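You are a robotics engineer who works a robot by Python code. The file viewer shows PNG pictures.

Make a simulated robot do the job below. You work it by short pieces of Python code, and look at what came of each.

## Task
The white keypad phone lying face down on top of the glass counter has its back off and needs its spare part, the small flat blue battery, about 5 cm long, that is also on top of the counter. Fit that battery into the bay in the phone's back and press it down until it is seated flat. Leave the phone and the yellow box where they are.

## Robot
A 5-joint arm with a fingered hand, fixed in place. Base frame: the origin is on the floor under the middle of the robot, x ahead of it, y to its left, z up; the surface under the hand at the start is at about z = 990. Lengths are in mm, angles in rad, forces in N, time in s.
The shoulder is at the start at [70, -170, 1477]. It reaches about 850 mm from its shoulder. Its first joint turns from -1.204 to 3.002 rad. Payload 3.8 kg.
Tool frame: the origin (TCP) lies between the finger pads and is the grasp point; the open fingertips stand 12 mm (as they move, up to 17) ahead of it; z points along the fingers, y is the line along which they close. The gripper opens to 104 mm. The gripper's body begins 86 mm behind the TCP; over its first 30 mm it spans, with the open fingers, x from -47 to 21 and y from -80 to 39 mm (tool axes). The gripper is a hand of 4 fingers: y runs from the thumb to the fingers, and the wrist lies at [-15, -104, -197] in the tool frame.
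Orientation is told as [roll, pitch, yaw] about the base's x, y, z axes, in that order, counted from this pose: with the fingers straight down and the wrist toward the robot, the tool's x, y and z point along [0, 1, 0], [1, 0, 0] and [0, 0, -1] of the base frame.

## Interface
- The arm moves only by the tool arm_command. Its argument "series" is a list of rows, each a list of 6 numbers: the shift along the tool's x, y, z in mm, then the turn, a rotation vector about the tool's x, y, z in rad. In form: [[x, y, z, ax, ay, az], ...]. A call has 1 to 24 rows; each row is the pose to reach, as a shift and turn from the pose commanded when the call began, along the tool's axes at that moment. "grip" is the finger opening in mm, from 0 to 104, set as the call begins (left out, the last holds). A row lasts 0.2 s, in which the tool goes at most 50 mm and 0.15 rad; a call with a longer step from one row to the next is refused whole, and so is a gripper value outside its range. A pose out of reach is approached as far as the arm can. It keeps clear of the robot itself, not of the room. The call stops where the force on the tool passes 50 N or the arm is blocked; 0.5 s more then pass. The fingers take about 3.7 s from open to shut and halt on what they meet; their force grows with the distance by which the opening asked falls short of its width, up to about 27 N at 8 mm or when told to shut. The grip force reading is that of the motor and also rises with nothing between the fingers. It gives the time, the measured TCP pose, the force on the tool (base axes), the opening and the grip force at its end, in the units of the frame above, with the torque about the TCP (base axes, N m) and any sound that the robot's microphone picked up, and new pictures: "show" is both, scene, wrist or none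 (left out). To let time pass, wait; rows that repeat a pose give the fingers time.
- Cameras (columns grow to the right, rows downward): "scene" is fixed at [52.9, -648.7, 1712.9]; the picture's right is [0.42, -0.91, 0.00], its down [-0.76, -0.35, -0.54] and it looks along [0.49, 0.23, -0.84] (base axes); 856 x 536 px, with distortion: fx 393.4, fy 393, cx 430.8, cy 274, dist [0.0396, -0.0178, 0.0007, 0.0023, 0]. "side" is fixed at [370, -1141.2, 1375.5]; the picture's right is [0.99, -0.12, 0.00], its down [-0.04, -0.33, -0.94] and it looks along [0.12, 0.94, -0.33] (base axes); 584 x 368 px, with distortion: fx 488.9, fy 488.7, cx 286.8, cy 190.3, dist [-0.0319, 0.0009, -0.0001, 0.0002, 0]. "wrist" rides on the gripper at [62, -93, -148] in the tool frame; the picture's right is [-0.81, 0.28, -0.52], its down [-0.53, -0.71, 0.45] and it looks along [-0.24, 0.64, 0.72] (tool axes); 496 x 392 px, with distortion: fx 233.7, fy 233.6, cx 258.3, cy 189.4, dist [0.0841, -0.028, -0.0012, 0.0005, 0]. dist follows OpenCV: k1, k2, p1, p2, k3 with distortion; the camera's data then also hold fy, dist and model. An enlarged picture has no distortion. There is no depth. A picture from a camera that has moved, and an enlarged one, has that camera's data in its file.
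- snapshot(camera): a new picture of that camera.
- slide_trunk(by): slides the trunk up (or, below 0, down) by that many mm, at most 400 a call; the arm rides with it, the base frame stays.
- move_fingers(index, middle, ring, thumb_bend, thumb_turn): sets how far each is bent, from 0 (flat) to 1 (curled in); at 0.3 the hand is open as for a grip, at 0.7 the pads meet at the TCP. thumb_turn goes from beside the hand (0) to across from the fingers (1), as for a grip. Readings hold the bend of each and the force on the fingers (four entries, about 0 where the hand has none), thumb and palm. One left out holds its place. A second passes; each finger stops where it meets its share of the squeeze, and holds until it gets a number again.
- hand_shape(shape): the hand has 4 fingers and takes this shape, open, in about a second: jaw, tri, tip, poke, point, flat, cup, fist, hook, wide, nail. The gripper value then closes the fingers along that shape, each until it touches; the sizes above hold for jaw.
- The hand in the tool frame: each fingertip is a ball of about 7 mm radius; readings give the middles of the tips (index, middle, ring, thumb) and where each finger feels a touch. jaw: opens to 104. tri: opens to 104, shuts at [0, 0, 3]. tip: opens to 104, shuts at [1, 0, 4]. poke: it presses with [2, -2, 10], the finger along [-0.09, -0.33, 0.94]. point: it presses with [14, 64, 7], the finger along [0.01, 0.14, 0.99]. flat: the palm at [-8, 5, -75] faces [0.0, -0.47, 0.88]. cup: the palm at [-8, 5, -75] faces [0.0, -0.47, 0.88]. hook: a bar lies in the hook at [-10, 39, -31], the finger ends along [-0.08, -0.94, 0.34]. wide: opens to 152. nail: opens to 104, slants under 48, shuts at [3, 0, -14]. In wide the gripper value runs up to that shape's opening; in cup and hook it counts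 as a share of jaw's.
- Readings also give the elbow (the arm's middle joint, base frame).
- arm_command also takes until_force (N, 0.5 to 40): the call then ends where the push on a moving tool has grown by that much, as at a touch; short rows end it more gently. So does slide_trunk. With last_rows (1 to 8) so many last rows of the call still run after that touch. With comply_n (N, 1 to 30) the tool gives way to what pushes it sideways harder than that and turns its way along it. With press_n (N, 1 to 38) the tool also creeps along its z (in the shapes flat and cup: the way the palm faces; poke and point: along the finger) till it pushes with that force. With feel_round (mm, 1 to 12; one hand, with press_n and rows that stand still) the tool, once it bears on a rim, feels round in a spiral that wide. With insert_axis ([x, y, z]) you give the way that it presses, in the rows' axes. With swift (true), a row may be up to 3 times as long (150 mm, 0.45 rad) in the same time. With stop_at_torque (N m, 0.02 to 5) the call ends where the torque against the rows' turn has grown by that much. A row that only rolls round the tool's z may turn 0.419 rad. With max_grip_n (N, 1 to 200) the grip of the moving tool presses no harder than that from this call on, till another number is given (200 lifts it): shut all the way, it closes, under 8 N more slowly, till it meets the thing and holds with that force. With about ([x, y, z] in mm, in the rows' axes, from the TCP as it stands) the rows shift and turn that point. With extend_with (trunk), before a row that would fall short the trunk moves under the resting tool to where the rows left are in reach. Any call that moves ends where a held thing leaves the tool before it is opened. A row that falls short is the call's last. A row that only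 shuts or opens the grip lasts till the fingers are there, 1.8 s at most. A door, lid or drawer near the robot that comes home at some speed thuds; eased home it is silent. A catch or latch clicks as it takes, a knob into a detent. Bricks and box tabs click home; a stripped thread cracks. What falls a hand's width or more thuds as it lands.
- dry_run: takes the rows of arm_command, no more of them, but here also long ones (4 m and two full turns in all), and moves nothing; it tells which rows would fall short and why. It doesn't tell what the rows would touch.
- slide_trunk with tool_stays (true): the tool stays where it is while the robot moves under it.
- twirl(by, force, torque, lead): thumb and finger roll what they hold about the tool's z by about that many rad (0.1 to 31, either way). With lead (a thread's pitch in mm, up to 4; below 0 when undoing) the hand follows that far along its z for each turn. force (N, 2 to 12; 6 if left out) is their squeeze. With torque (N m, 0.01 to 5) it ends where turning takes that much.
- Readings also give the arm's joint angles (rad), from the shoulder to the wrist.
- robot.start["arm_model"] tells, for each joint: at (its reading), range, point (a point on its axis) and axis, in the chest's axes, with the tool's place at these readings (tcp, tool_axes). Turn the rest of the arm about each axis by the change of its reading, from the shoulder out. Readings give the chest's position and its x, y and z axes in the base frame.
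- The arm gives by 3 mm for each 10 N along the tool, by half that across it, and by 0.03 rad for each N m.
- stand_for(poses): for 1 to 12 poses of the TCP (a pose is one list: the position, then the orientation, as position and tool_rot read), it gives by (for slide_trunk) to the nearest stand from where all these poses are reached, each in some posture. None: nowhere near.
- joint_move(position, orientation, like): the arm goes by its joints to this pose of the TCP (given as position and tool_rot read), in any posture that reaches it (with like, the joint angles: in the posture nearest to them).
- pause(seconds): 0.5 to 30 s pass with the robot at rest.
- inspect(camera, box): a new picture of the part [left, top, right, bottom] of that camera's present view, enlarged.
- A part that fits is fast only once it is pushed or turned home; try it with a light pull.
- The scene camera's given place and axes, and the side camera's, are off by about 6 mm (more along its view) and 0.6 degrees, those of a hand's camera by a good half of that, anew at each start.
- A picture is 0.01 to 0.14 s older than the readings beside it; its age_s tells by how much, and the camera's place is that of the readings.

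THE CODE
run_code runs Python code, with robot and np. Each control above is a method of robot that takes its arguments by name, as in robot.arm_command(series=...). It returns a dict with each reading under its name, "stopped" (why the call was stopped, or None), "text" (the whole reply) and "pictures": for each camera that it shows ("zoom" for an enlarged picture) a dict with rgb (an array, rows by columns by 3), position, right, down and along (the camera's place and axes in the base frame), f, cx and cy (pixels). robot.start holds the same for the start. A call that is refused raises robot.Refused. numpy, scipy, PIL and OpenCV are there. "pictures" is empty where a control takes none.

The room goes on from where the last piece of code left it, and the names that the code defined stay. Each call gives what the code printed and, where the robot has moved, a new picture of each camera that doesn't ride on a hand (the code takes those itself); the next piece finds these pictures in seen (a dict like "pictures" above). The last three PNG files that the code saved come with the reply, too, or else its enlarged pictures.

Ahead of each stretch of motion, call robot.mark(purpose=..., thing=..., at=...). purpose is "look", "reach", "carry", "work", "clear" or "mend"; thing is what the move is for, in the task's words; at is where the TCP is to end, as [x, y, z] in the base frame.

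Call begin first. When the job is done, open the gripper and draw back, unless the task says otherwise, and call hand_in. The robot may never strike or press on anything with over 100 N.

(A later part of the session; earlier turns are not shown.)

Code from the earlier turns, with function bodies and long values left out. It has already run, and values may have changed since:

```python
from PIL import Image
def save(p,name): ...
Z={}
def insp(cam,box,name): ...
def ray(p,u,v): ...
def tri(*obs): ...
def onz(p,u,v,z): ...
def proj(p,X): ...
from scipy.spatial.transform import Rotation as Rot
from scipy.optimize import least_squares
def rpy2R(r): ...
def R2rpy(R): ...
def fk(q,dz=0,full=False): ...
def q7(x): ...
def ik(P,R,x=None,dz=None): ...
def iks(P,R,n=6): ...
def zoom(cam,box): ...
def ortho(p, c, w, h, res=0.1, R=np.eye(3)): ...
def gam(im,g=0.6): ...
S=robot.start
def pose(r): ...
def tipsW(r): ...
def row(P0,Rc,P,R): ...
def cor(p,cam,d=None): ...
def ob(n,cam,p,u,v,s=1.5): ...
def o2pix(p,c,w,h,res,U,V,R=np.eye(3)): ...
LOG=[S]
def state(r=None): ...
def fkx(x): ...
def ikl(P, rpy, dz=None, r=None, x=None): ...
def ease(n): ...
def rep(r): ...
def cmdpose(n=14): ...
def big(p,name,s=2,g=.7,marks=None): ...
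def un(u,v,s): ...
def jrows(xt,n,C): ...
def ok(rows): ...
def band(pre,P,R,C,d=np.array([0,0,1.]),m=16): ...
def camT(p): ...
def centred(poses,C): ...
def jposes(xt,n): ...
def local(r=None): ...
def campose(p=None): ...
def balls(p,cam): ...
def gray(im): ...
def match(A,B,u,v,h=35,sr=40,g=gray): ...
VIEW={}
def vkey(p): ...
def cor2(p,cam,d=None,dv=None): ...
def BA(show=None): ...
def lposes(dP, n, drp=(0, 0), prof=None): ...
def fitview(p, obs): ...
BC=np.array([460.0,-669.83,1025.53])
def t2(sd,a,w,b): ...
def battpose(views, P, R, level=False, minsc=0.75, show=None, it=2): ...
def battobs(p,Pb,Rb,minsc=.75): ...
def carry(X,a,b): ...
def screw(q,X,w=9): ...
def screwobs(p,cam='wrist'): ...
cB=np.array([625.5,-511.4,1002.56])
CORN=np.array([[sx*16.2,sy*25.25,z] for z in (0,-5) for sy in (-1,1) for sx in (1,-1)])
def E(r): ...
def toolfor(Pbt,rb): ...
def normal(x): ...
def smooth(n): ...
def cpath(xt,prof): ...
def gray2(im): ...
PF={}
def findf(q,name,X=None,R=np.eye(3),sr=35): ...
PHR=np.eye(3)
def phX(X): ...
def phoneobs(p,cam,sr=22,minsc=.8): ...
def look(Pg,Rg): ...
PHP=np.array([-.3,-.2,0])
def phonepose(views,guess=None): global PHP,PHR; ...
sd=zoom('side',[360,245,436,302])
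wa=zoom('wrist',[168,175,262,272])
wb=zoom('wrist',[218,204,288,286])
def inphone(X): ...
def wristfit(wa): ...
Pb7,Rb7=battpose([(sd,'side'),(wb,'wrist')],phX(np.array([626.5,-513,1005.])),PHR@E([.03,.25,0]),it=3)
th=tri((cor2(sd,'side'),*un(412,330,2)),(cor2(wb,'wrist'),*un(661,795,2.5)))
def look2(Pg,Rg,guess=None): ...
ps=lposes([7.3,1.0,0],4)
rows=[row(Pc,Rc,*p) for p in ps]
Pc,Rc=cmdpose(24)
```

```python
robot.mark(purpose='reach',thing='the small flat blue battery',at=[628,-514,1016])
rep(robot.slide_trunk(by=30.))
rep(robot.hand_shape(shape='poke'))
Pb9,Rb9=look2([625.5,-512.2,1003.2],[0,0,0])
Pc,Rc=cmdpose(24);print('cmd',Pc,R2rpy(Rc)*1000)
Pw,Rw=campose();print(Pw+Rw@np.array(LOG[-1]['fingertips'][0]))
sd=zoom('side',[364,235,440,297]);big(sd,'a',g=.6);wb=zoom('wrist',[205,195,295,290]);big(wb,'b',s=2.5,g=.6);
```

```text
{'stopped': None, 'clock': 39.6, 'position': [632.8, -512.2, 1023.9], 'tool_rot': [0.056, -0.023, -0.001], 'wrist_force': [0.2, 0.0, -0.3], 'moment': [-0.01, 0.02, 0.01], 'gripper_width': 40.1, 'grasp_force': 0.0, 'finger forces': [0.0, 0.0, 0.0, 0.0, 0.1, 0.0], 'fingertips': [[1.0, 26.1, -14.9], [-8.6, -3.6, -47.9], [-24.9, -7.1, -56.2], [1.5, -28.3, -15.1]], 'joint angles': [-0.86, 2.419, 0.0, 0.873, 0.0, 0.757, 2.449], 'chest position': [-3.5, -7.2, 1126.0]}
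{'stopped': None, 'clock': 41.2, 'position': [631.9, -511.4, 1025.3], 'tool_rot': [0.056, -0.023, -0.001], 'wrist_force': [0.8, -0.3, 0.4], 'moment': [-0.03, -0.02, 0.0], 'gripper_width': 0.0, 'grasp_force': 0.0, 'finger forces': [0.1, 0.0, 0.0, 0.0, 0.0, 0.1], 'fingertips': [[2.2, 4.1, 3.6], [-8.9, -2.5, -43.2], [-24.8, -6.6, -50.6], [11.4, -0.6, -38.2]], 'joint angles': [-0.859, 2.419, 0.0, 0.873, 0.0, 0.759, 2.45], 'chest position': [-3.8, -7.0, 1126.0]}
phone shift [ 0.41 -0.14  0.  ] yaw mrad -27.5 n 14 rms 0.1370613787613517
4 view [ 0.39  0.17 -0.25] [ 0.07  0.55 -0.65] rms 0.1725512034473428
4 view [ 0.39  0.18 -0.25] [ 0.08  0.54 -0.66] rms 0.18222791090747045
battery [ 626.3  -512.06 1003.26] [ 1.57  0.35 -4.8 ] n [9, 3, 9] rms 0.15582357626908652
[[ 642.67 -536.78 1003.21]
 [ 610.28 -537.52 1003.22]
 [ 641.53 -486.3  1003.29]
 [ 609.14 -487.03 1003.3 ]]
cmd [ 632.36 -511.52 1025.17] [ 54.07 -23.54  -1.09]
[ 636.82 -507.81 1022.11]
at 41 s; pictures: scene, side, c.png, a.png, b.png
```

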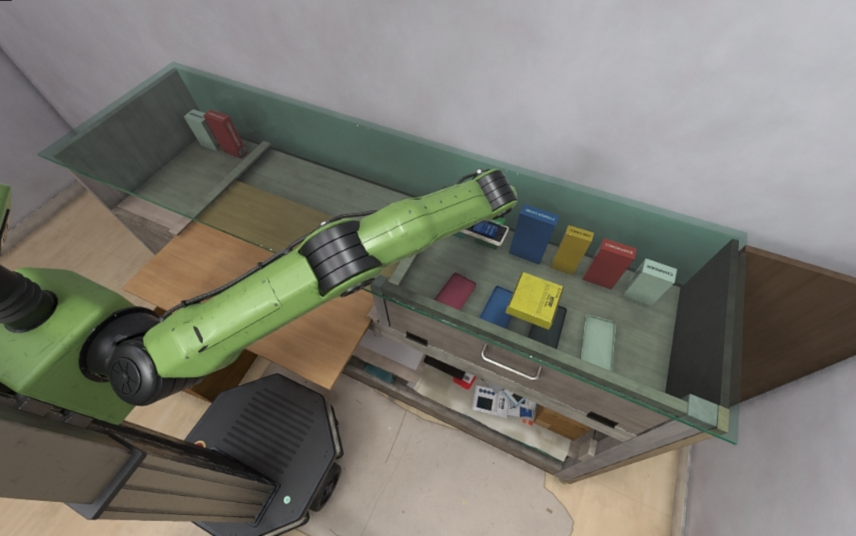

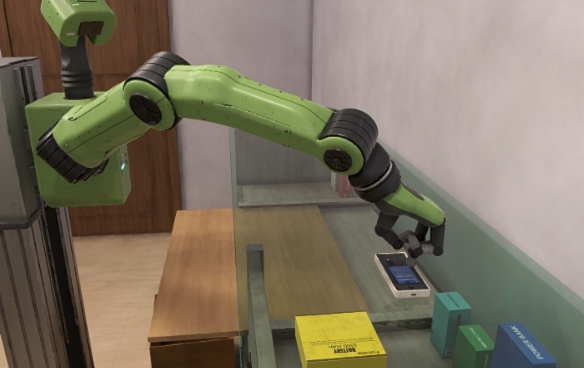

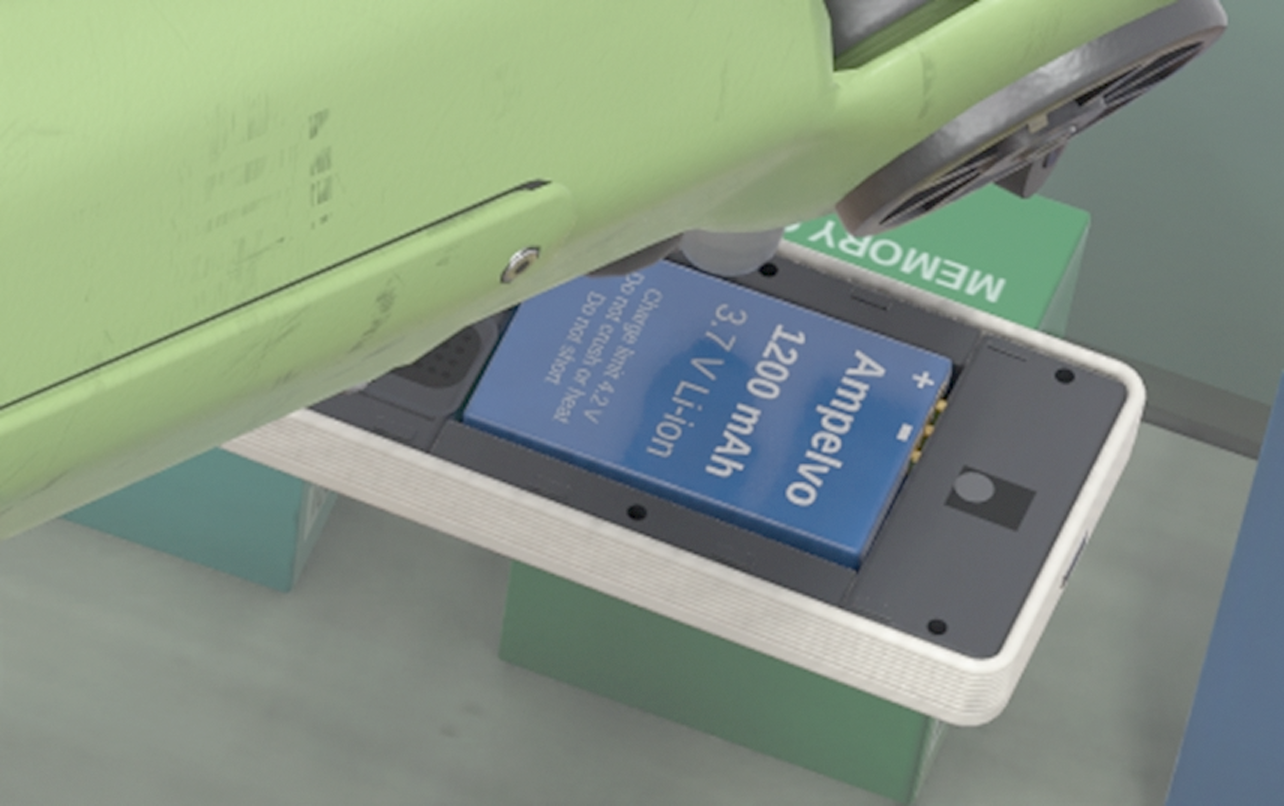

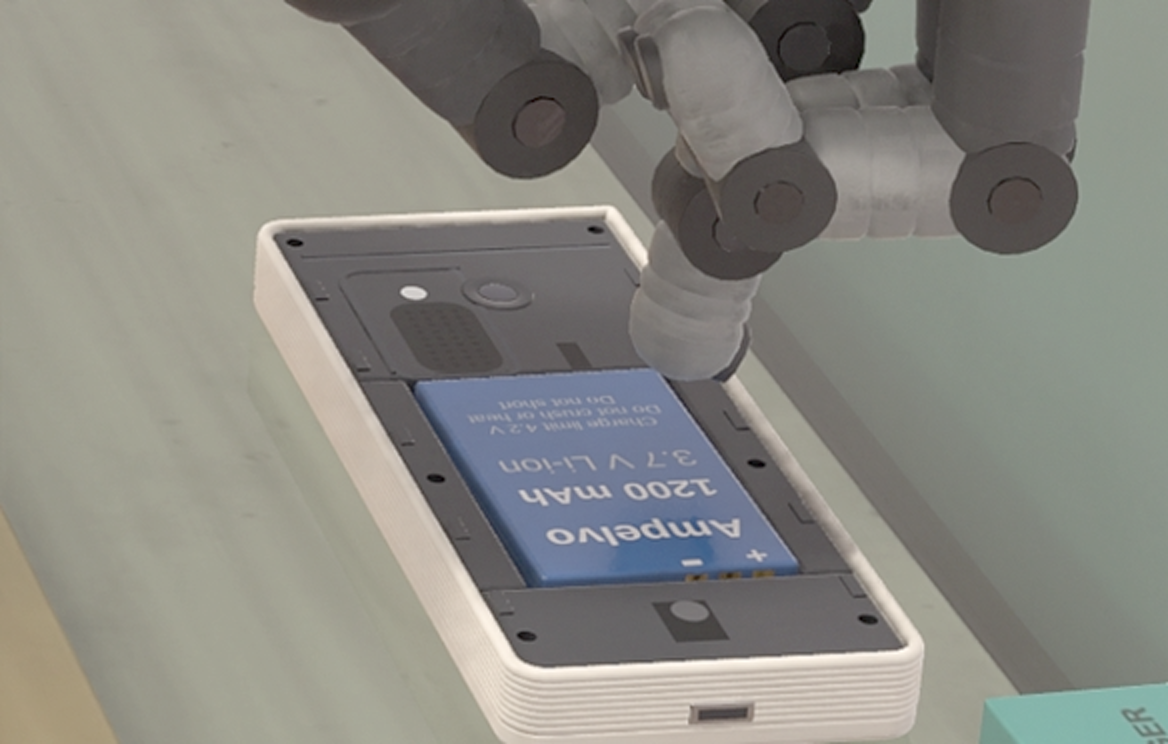

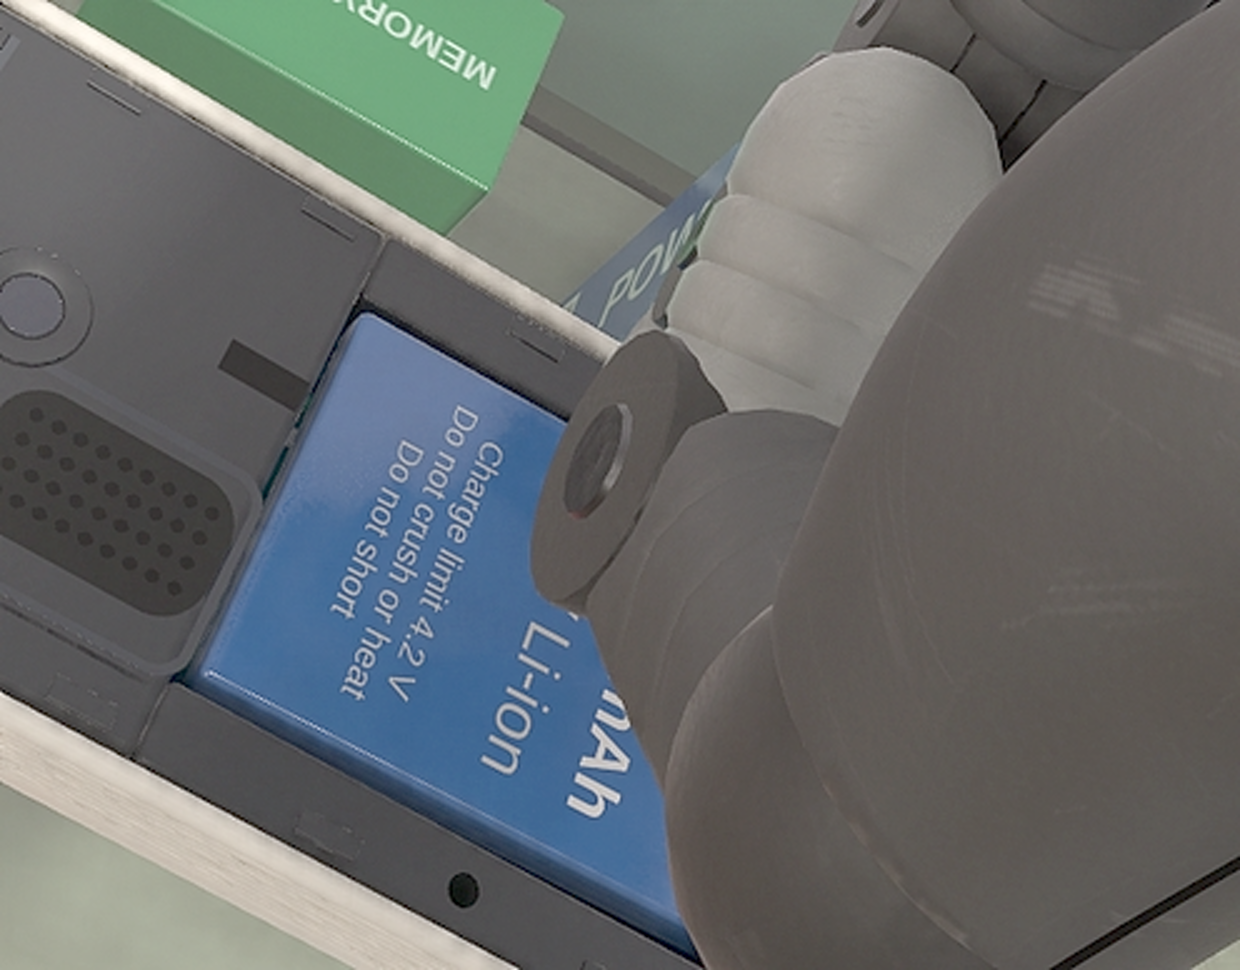

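```python
sc=zoom('scene',[452,208,512,250])
tip,res=tri((cor2(sd,'side'),*un(687,323,2)),(cor2(sc,'scene'),*un(733,222,1.5)));print(tip,res)
dP=np.array([624.3,-512.8,1013.5])-tip;print(dP);assert np.linalg.norm(dP-[-12.2,-4.3,-8.2])<3
ps=lposes(dP,4);rows=[row(Pc,Rc,*p) for p in ps];print(R2rpy(ps[-1][1])*1000);assert ok(rows)
r=rep(robot.arm_command(series=rows))
if not any('out of reach' in k for k in r):
    robot.mark(purpose='work',thing='the small flat blue battery',at=[float(v) for v in (ps[-1][0]+[0,0,-10]).round()])
    r=rep(robot.slide_trunk(by=-12.,until_force=14));print(r['text'])
Pb10,Rb10=look2([625.5,-512.2,1001.5],[0,0,0])
```

```text
[ 636.71 -509.26 1021.49] [np.float64(0.46568589051088416), np.float64(0.46568589051102166)]
[-12.41  -3.54  -7.99]
[ 87.55 -23.54  -1.09]
{'stopped': None, 'clock': 42.5, 'position': [620.2, -514.2, 1018.1], 'tool_rot': [0.089, -0.024, 0.0], 'wrist_force': [0.3, -0.9, 0.3], 'moment': [-0.01, -0.01, 0.0], 'gripper_width': 0.0, 'grasp_force': 0.0, 'finger forces': [0.1, 0.0, 0.0, 0.1, 0.1, 0.1], 'fingertips': [[3.5, -0.9, 2.8], [-9.2, -4.3, -46.8], [-25.0, -6.7, -54.8], [6.3, -3.0, -40.6]], 'joint angles': [-0.833, 2.379, 0.0, 0.918, 0.0, 0.75, 2.429], 'chest position': [-3.8, -7.2, 1126.0]}
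EXTRA {"joints allow a turn about the tool's z of": [0.0, 0.0]}
{'stopped': None, 'clock': 44.0, 'position': [622.5, -513.5, 1011.5], 'tool_rot': [0.084, -0.03, 0.001], 'wrist_force': [0.7, -0.6, 7.5], 'moment': [0.07, -0.01, -0.02], 'gripper_width': 0.0, 'grasp_force': 0.1, 'finger forces': [8.2, 0.0, 0.0, 0.0, 0.1, 0.1], 'fingertips': [[2.6, -1.5, 2.8], [-9.2, -4.3, -46.8], [-25.0, -6.7, -54.8], [6.3, -3.0, -40.6]], 'joint angles': [-0.829, 2.382, 0.0, 0.911, 0.0, 0.752, 2.433], 'chest position': [-3.9, -5.2, 1114.0]}
EXTRA {'touch': [[5.2, 1.6, 10.2], None, None, None], 'heard': 'snap'}
clock: 44.0
position: [622.5, -513.5, 1011.5]
tool_rot: [0.084, -0.03, 0.001]
wrist_force: [0.7, -0.6, 7.5]
moment: [0.07, -0.01, -0.02]
gripper_width: 0.0
grasp_force: 0.1
shape: poke
bend: [0.71, 0.93, 0.95, 1.0, 1.0]
finger forces: [8.2, 0.0, 0.0, 0.0, 0.1, 0.1]
fingertips: [[2.6, -1.5, 2.8], [-9.2, -4.3, -46.8], [-25.0, -6.7, -54.8], [6.3, -3.0, -40.6]]
touch: [[5.2, 1.6, 10.2], -, -, -]
joint angles: [-0.829, 2.382, 0.0, 0.911, 0.0, 0.752, 2.433]
elbow: [273.8, -402.6, 1257.2]
trunk travel left (down, up): [-565.0, 375.0]
chest position: [-3.9, -5.2, 1114.0]
chest axes: [[1.0, 0.0, 0.0045], [0.0, 1.0, 0.0049], [-0.0045, -0.0049, 1.0]]
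heard: snap
phone shift [ 0.46 -0.12  0.  ] yaw mrad -27.9 n 9 rms 0.20046232379263873
5 view [-0.26  0.13 -0.57] [ 0.14 -0.97 -0.14] rms 0.1746206124946881
5 view [-0.26  0.13 -0.57] [ 0.13 -0.97 -0.16] rms 0.17186714064657563
battery [ 625.85 -511.98 1002.12] [-11.95  -7.27  -5.9 ] n [7, 2, 1] rms 0.14853122197072507
[[ 642.16 -536.76 1002.54]
 [ 609.77 -537.47 1002.31]
 [ 641.05 -486.27 1001.94]
 [ 608.66 -486.99 1001.7 ]]
at 44 s; pictures: scene, side, a.png, b.png, c.png
```

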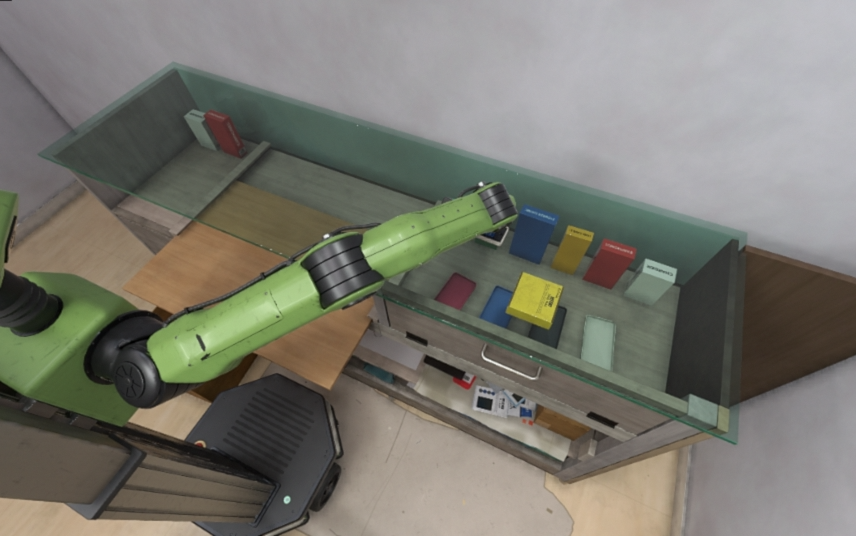

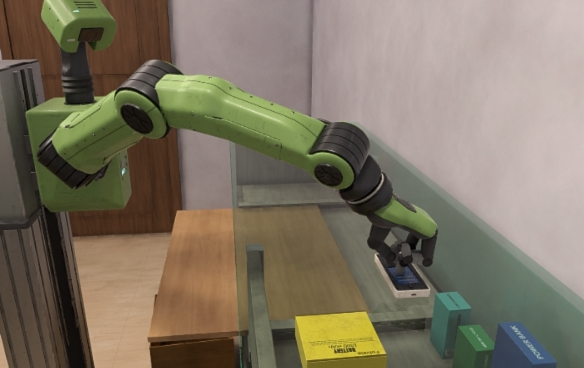

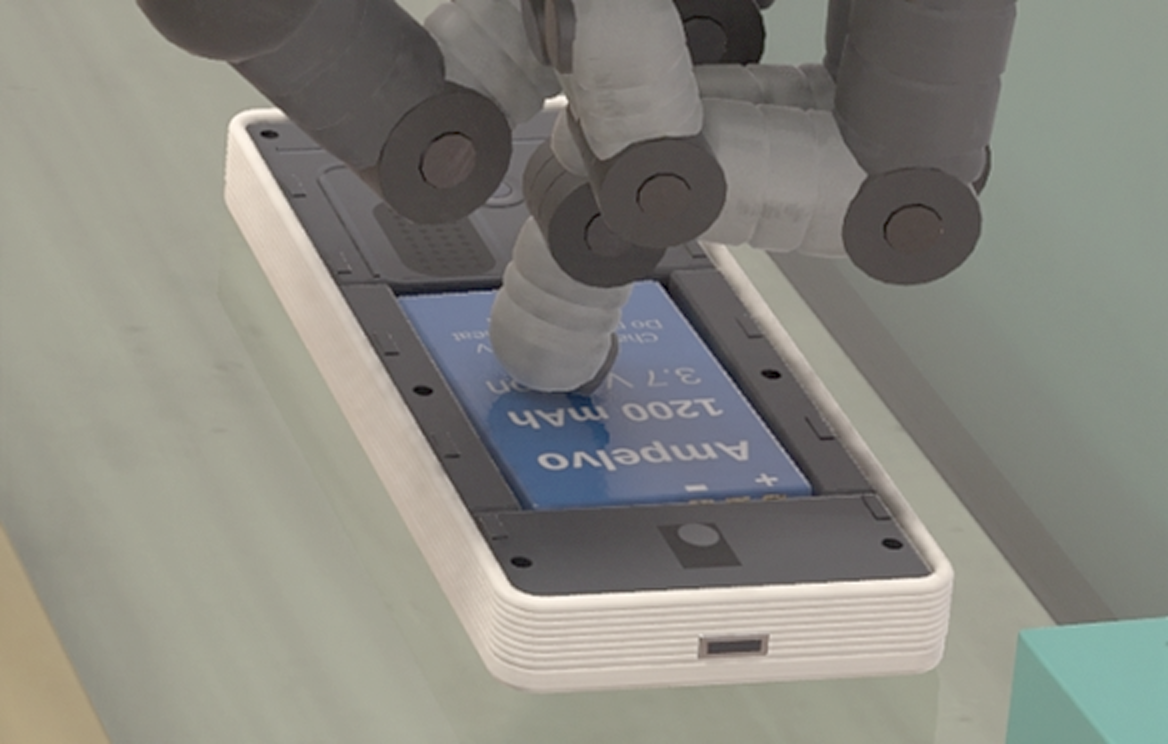

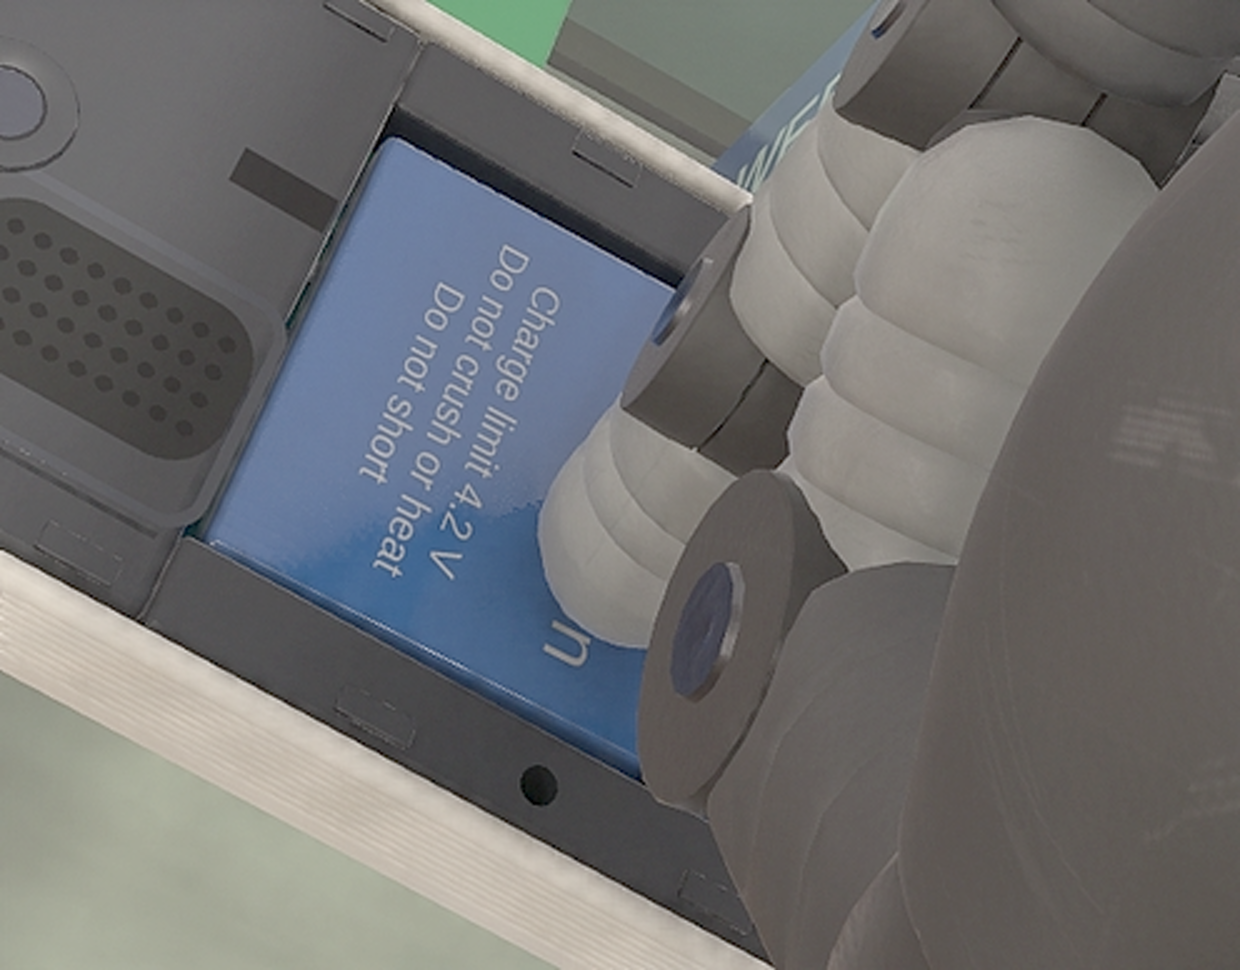

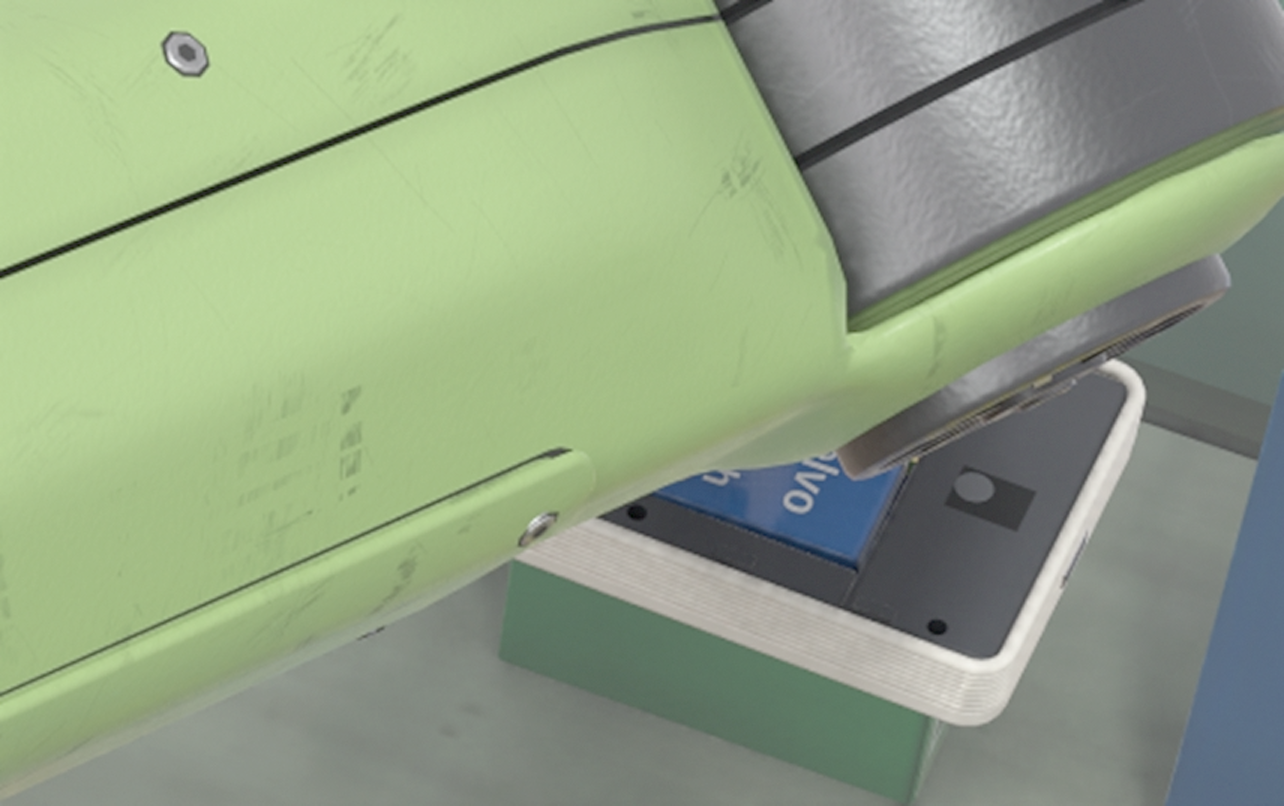

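```python
def dense(views,P,R,ref,it=3):
    pts=[(u,v) for u in (217,255,292,415,510,640) for v in range(170,460,40)]+[(725,164),(735,272)]
    for k in range(it):
        o=[]
        for p,cam in views:
            q=cor2(p,cam);im=ortho(q,P,70,50,.08,R);gi=gray(im);gr=gray(ref)
            for u,v in pts:
                U,V,s_=match(gr,gi,u,v,h=24,sr=14,g=lambda a:a)
                if s_>.85:o.append((q,o2pix(q,P,70,50,.08,U,V,R),np.array([-(v-312.5)*.08,-(u-437.5)*.08,0]),cam))
        T=lambda x:(P+x[:3],Rot.from_rotvec(x[3:]).as_matrix()@R)
        f=lambda x:np.concatenate([(proj(q,T(x)[0]+T(x)[1]@L)[0]-uv)/.3 for q,uv,L,_ in o])
        s=least_squares(f,np.zeros(6),loss='cauchy',x_scale=[1,1,1,.03,.03,.03]);P,R=T(s.x)
    print(P,Rot.from_matrix(R).as_euler('xyz')*1000,[sum(a[3]==c for a in o) for _,c in views],np.sqrt((s.fun**2).mean()),np.sqrt(np.diag(np.linalg.inv(s.jac.T@s.jac)))*[1,1,1,1e3,1e3,1e3])
    print(inphone(P+CORN@R.T)[:4]);return P,R
REF=ortho(cor2(Z['w1_batt'],'wrist'),BC,70,50,.08)
sd=zoom('side',[378,256,426,292]);sc=zoom('scene',[466,215,506,248]);wb=zoom('wrist',[218,205,288,280])
Pb11,Rb11=dense([(sd,'side'),(wb,'wrist'),(sc,'scene')],Pb10,Rb10,REF)
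big(sd,'a',g=.6,marks=proj(cor2(sd,'side'),Pb11+CORN[:4]@Rb11.T));
```

```text
[ 625.9  -512.02 1001.98] [-10.69  -8.82  -7.58] [26, 24, 2] 1.1402687928876662 [0.01 0.01 0.02 1.32 1.41 0.85]
[[ 642.17 -536.81 1002.4 ]
 [ 609.78 -537.47 1002.11]
 [ 641.15 -486.33 1001.86]
 [ 608.75 -486.99 1001.57]]
at 44 s; pictures: a.png
```

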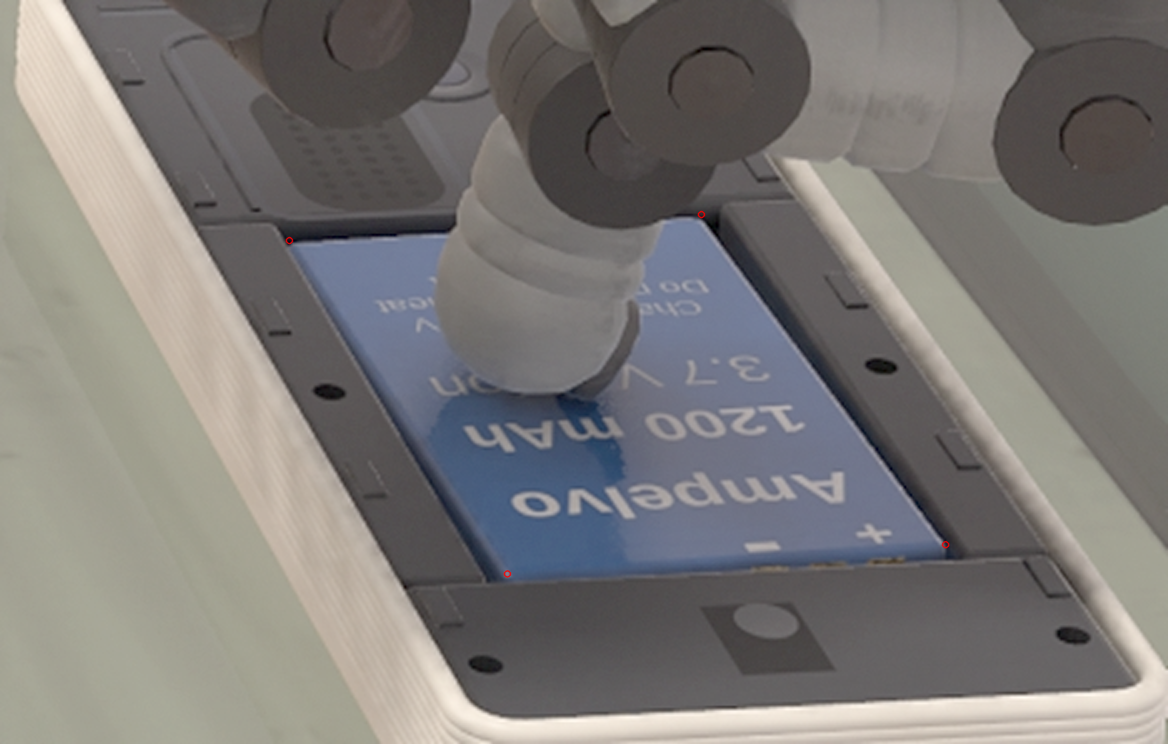

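```python
r=rep(robot.slide_trunk(by=-7.,until_force=14))
def look3(Pg,Rg):
    sd=zoom('side',[364,245,440,302]);sc=zoom('scene',[452,208,512,250]);wa=zoom('wrist',[165,165,265,272])
    phonepose([(sd,'side'),(sc,'scene')]);wristfit(wa)
    sd=zoom('side',[378,256,426,292]);sc=zoom('scene',[466,215,506,248]);wb=zoom('wrist',[218,205,288,280])
    P,R=battpose([(sd,'side'),(wb,'wrist'),(sc,'scene')],Pg,Rg,it=2)
    P,R=dense([(sd,'side'),(wb,'wrist'),(sc,'scene')],P,R,REF)
    big(sd,'a',g=.6);big(wb,'b',s=2.5,g=.6);return P,R
Pb12,Rb12=look3(Pb11+[0,0,-.6],Rb11)
```

```text
{'stopped': None, 'clock': 45.2, 'position': [622.0, -513.5, 1011.8], 'tool_rot': [0.084, -0.041, -0.001], 'wrist_force': [-0.1, -0.2, 18.7], 'moment': [0.11, -0.08, 0.04], 'gripper_width': 0.0, 'grasp_force': 0.1, 'finger forces': [17.8, 0.0, 0.1, 0.1, 0.1, 0.0], 'fingertips': [[1.6, 0.2, 3.0], [-9.2, -4.3, -46.8], [-25.0, -6.7, -54.8], [6.3, -3.0, -40.6]], 'joint angles': [-0.822, 2.382, 0.0, 0.906, 0.0, 0.756, 2.433], 'chest position': [-6.1, -3.3, 1108.1]}
EXTRA {'touch': [[5.2, 2.7, 11.4], None, None, None]}
phone shift [ 0.41 -0.15  0.  ] yaw mrad -27.9 n 8 rms 0.1522453772753736
5 view [-0.72  0.76 -0.82] [-1.35 -1.53  0.54] rms 0.18084798850080425
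5 view [-0.71  0.76 -0.82] [-1.35 -1.55  0.52] rms 0.17358981038979773
battery [ 625.84 -512.03 1001.98] [-12.1   -7.49  -5.91] n [9, 2, 1] rms 0.3987963059239379
[ 625.86 -512.03 1001.98] [-9.85 -8.05 -7.07] [26, 25, 2] 1.1196036916807546 [0.01 0.01 0.02 1.48 1.61 0.89]
[[ 642.19 -536.78 1002.36]
 [ 609.8  -537.46 1002.1 ]
 [ 641.14 -486.29 1001.87]
 [ 608.75 -486.97 1001.6 ]]
at 45 s; pictures: scene, side, a.png, b.png
```

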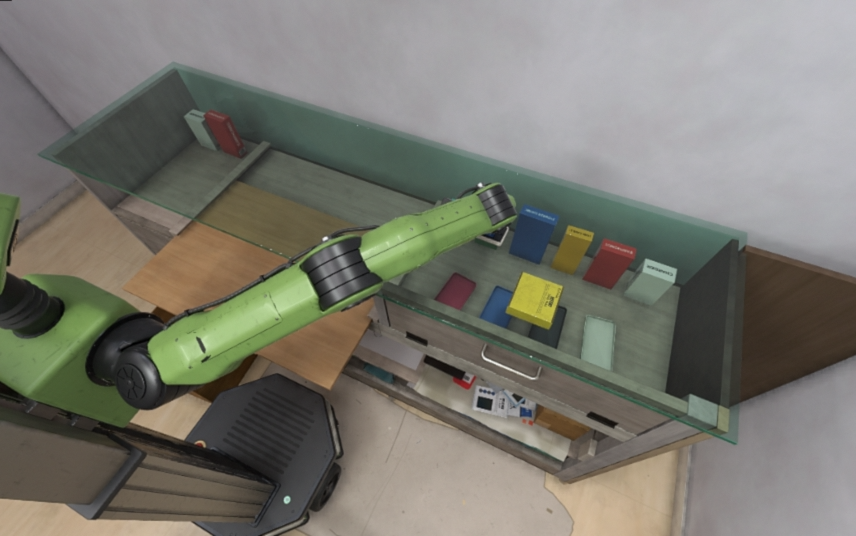

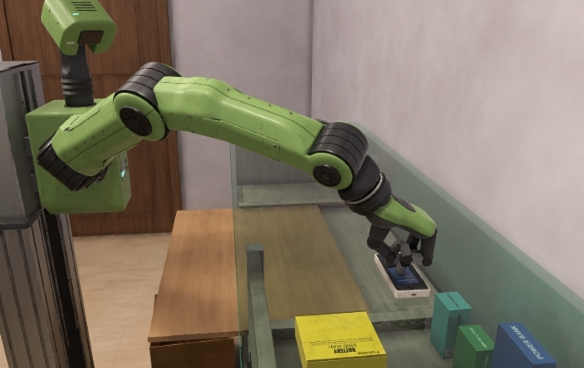

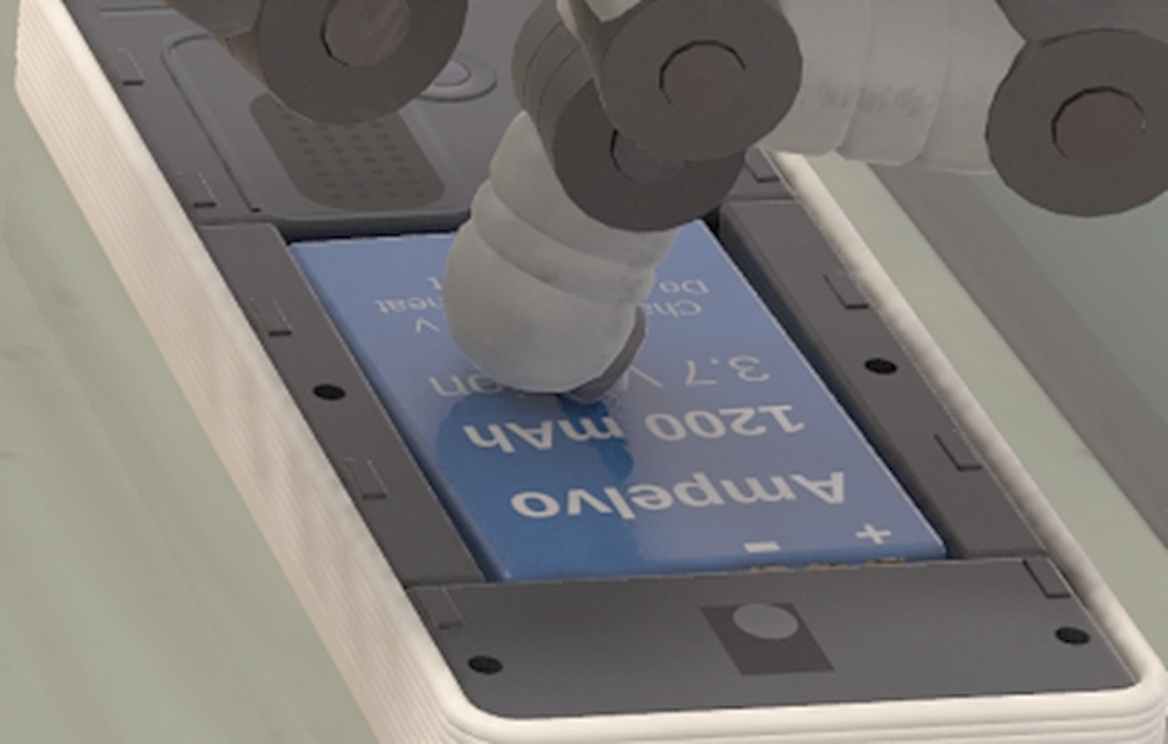

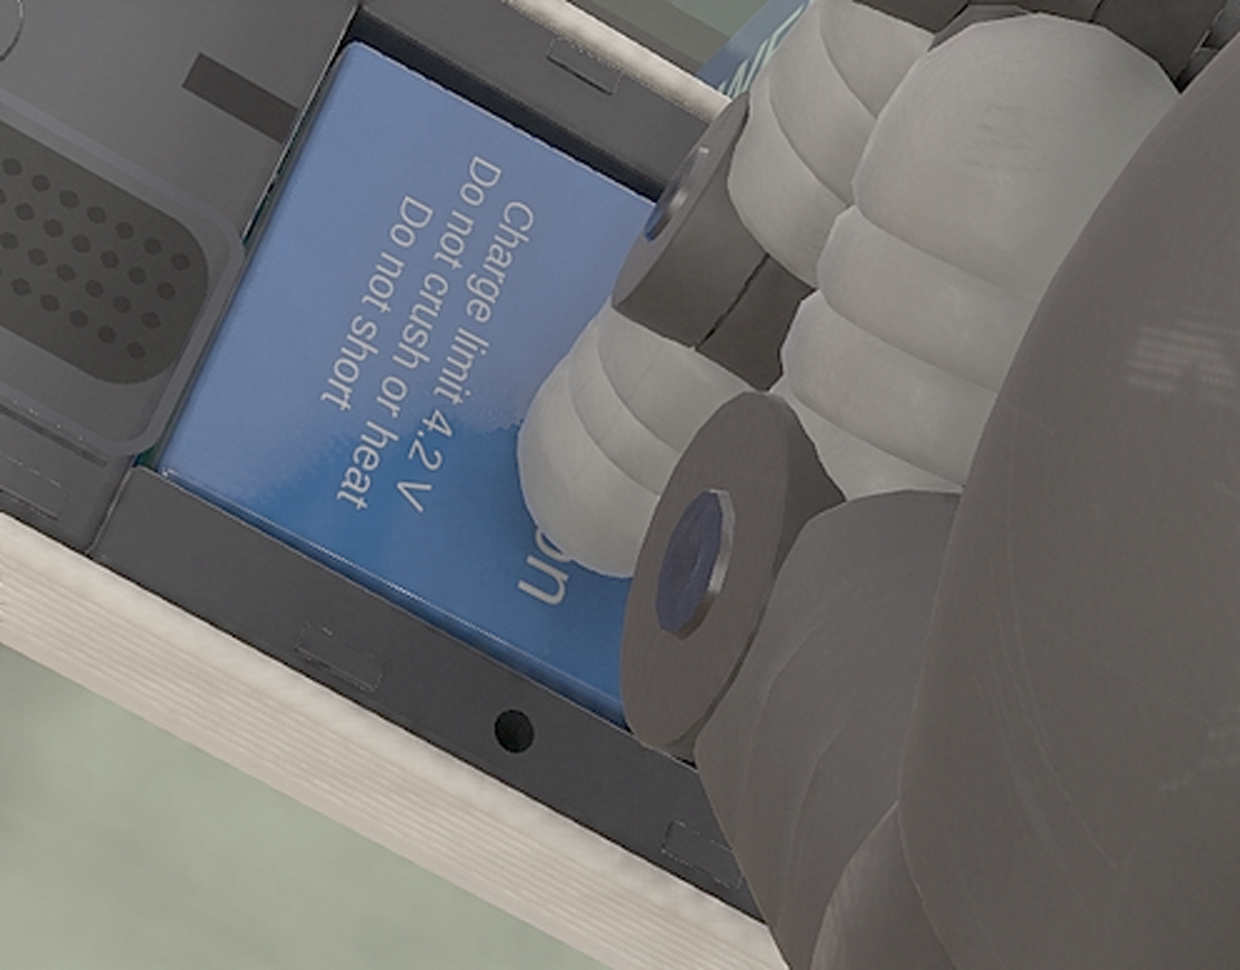

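```python
robot.mark(purpose='clear',thing='the small flat blue battery',at=[620,-515,1128])
rep(robot.slide_trunk(by=130.))
sd=zoom('side',[364,245,440,302]);sc=zoom('scene',[448,206,512,252]);phonepose([(sd,'side'),(sc,'scene')])
w=robot.snapshot(camera='wrist')['pictures']['wrist'];X=proj(cor2(w,'wrist'),phX(np.array([625.5,-500,1003])))[0];print(X)
wb=zoom('wrist',[X[0]-48,X[1]-40,X[0]+48,min(X[1]+40,391)]);wristfit(wb)
sd2=zoom('side',[378,256,426,292])
Pb13,Rb13=dense([(sd2,'side'),(wb,'wrist'),(sc,'scene')],Pb12,Rb12,REF)
big(sd,'a',g=.7);big(wb,'b',s=2.5,g=.7)
a=zoom('side',[280,300,400,368]);Image.fromarray(np.hstack([Z['sd_box']['rgb'],a['rgb']]).astype(np.uint8)).save('c.png')
ia,ib_=[ortho(cor2(p,'side'),[490,-690,1020.5],40,40,.08) for p in (Z['sd_box'],a)];U,V,s_=match(ia,ib_,320,330);print('box shift',-(V-330)*.08,-(U-320)*.08,s_)
```

```text
{'stopped': None, 'clock': 47.3, 'position': [620.6, -513.4, 1128.0], 'tool_rot': [0.088, -0.024, 0.0], 'wrist_force': [0.4, 0.1, 0.4], 'moment': [-0.01, 0.03, 0.03], 'gripper_width': 0.0, 'grasp_force': 0.1, 'finger forces': [0.0, 0.0, 0.1, 0.1, 0.0, 0.0], 'fingertips': [[1.7, 0.6, 3.7], [-9.2, -4.3, -46.8], [-25.0, -6.7, -54.8], [6.3, -3.0, -40.6]], 'joint angles': [-0.833, 2.381, 0.0, 0.923, 0.0, 0.744, 2.431], 'chest position': [-3.6, -7.7, 1237.8]}
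phone shift [ 0.83 -0.15  0.  ] yaw mrad -25.5 n 18 rms 0.13169122267508257
[200.45 269.66]
7 view [ 0.19 -0.28 -0.67] [ 0.92  0.13 -0.12] rms 0.22137822069108343
7 view [ 0.19 -0.28 -0.67] [ 0.92  0.14 -0.12] rms 0.22129207503021847
[ 626.36 -512.04 1001.96] [ 1.74  0.25 -3.22] [49, 50, 49] 0.6634045712667518 [0.01 0.01 0.01 0.74 1.17 0.48]
[[ 642.3  -536.77 1001.91]
 [ 609.91 -537.49 1001.92]
 [ 641.17 -486.29 1002.  ]
 [ 608.78 -487.01 1002.01]]
box shift -0.4796068372949958 0.02744318962097168 0.9975283
at 47 s; pictures: scene, side, a.png, b.png, c.png
```

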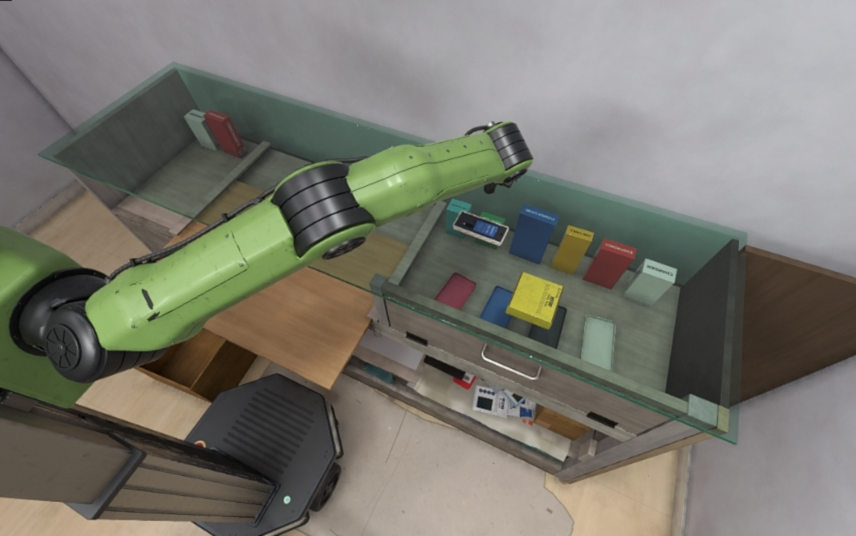

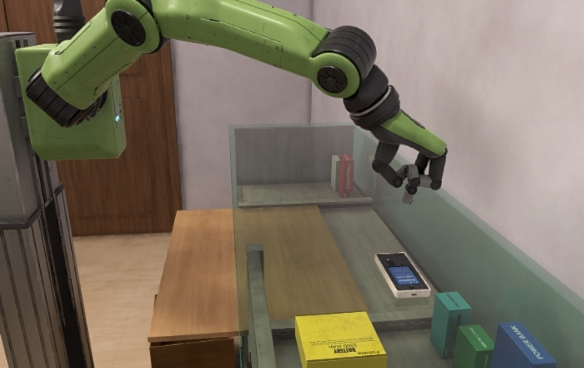

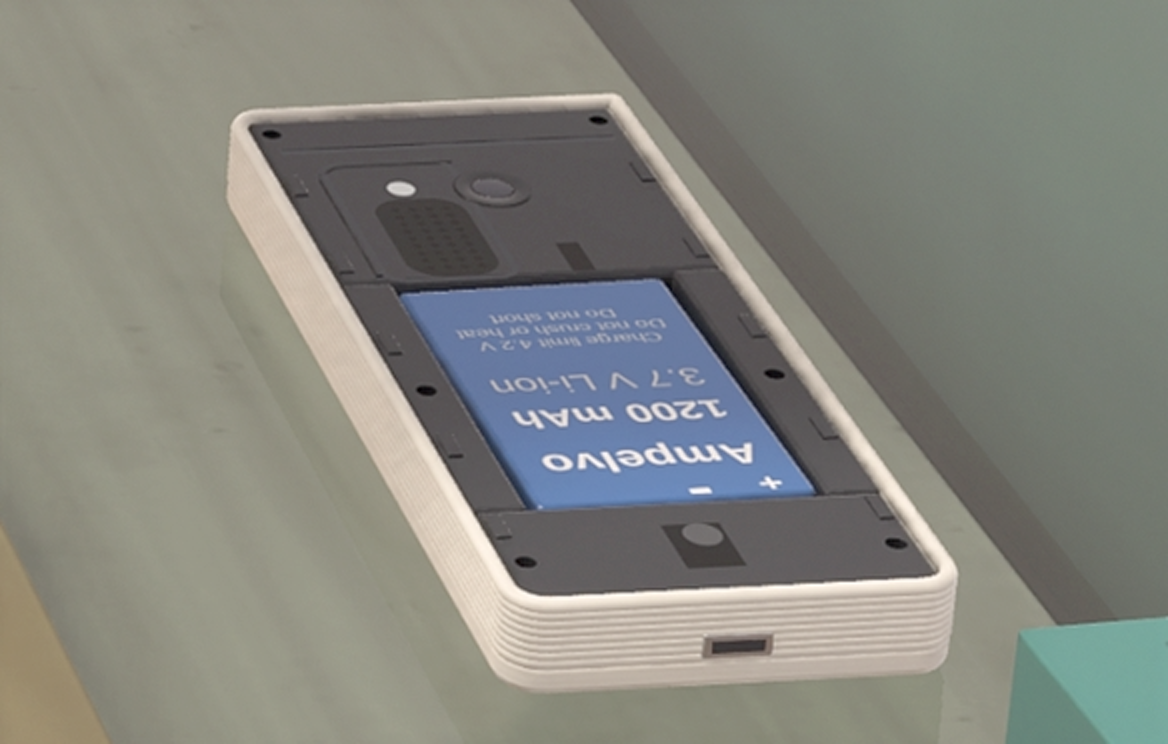

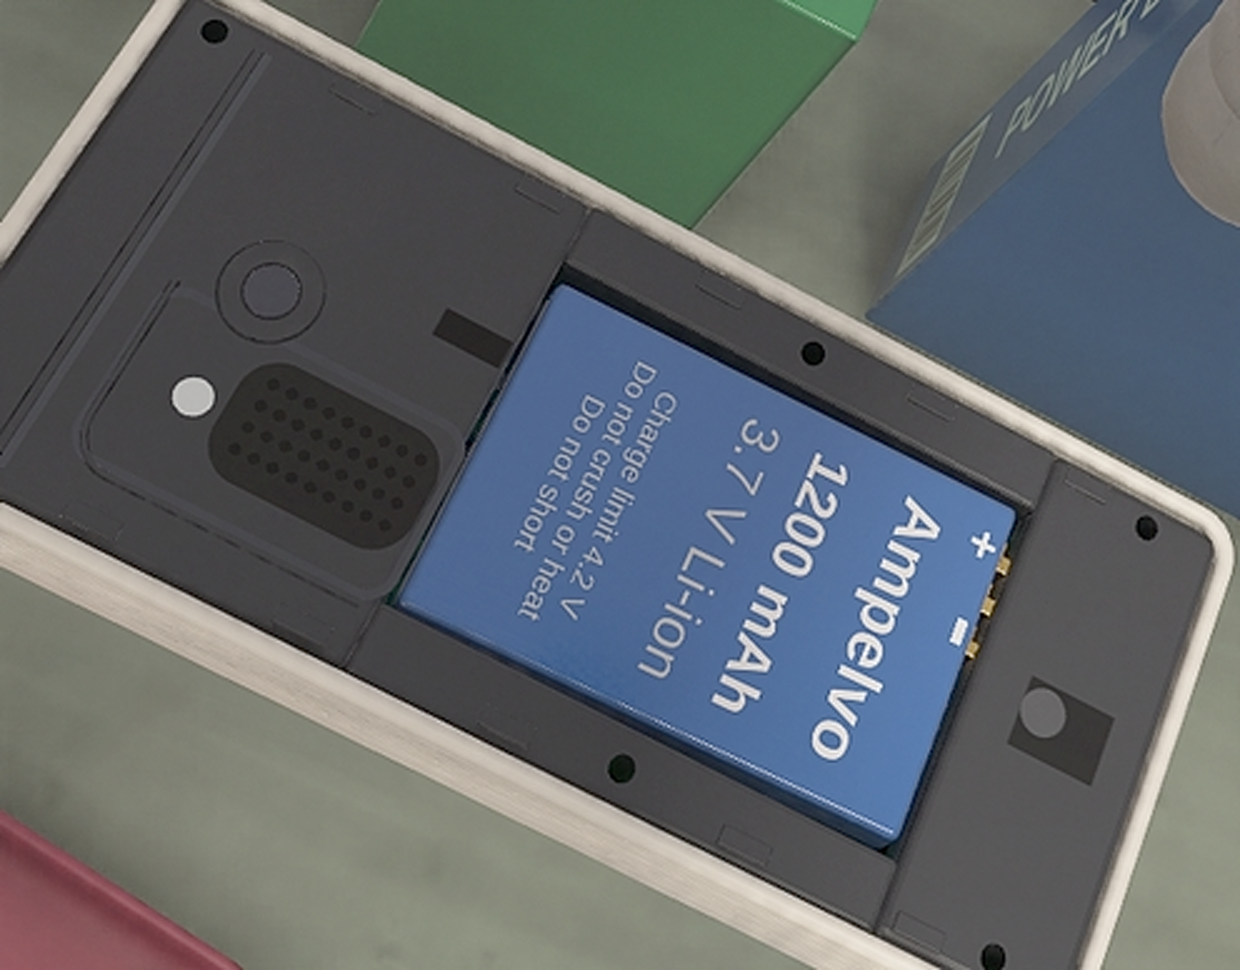

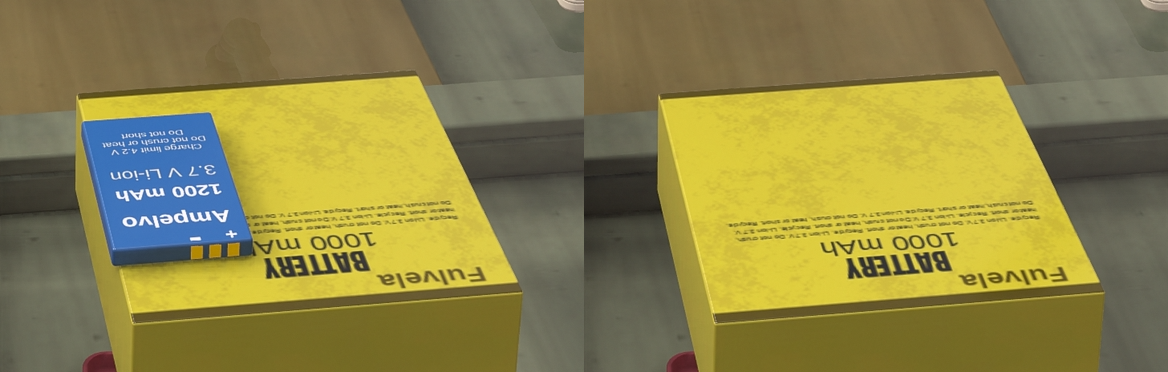

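```python
edge=onz(cor(S['pictures']['scene'],'scene'),600,193,990);print(edge)
assert edge[0]>710
rep(robot.hand_shape(shape='jaw'))
sd2=zoom('side',[378,256,426,292]);sc=zoom('scene',[448,206,512,252])
dense([(sd2,'side'),(sc,'scene')],Pb13,Rb13,REF);big(sc,'a',s=1.2);
```

```text
[ 858.01 -727.08  990.  ]
{'stopped': None, 'clock': 48.2, 'position': [620.6, -514.1, 1130.2], 'tool_rot': [0.088, -0.024, 0.001], 'wrist_force': [-0.6, 0.4, 0.0], 'moment': [0.01, 0.03, 0.02], 'gripper_width': 95.4, 'grasp_force': 0.0, 'finger forces': [0.1, 0.0, 0.0, 0.0, 0.1, 0.1], 'fingertips': [[5.9, 54.5, 3.8], [-10.9, 54.2, 3.3], [-26.9, 52.2, 1.7], [0.1, -57.8, 1.1]], 'joint angles': [-0.833, 2.379, 0.0, 0.922, 0.0, 0.747, 2.431], 'chest position': [-3.9, -7.5, 1237.8]}
[ 626.36 -512.02 1001.94] [ 1.91  0.23 -2.83] [49, 49] 0.639658777720902 [0.01 0.01 0.01 0.68 1.15 0.55]
[[ 642.31 -536.75 1001.89]
 [ 609.92 -537.48 1001.9 ]
 [ 641.17 -486.26 1001.99]
 [ 608.78 -486.99 1002.  ]]
at 49 s; pictures: scene, side, a.png
```

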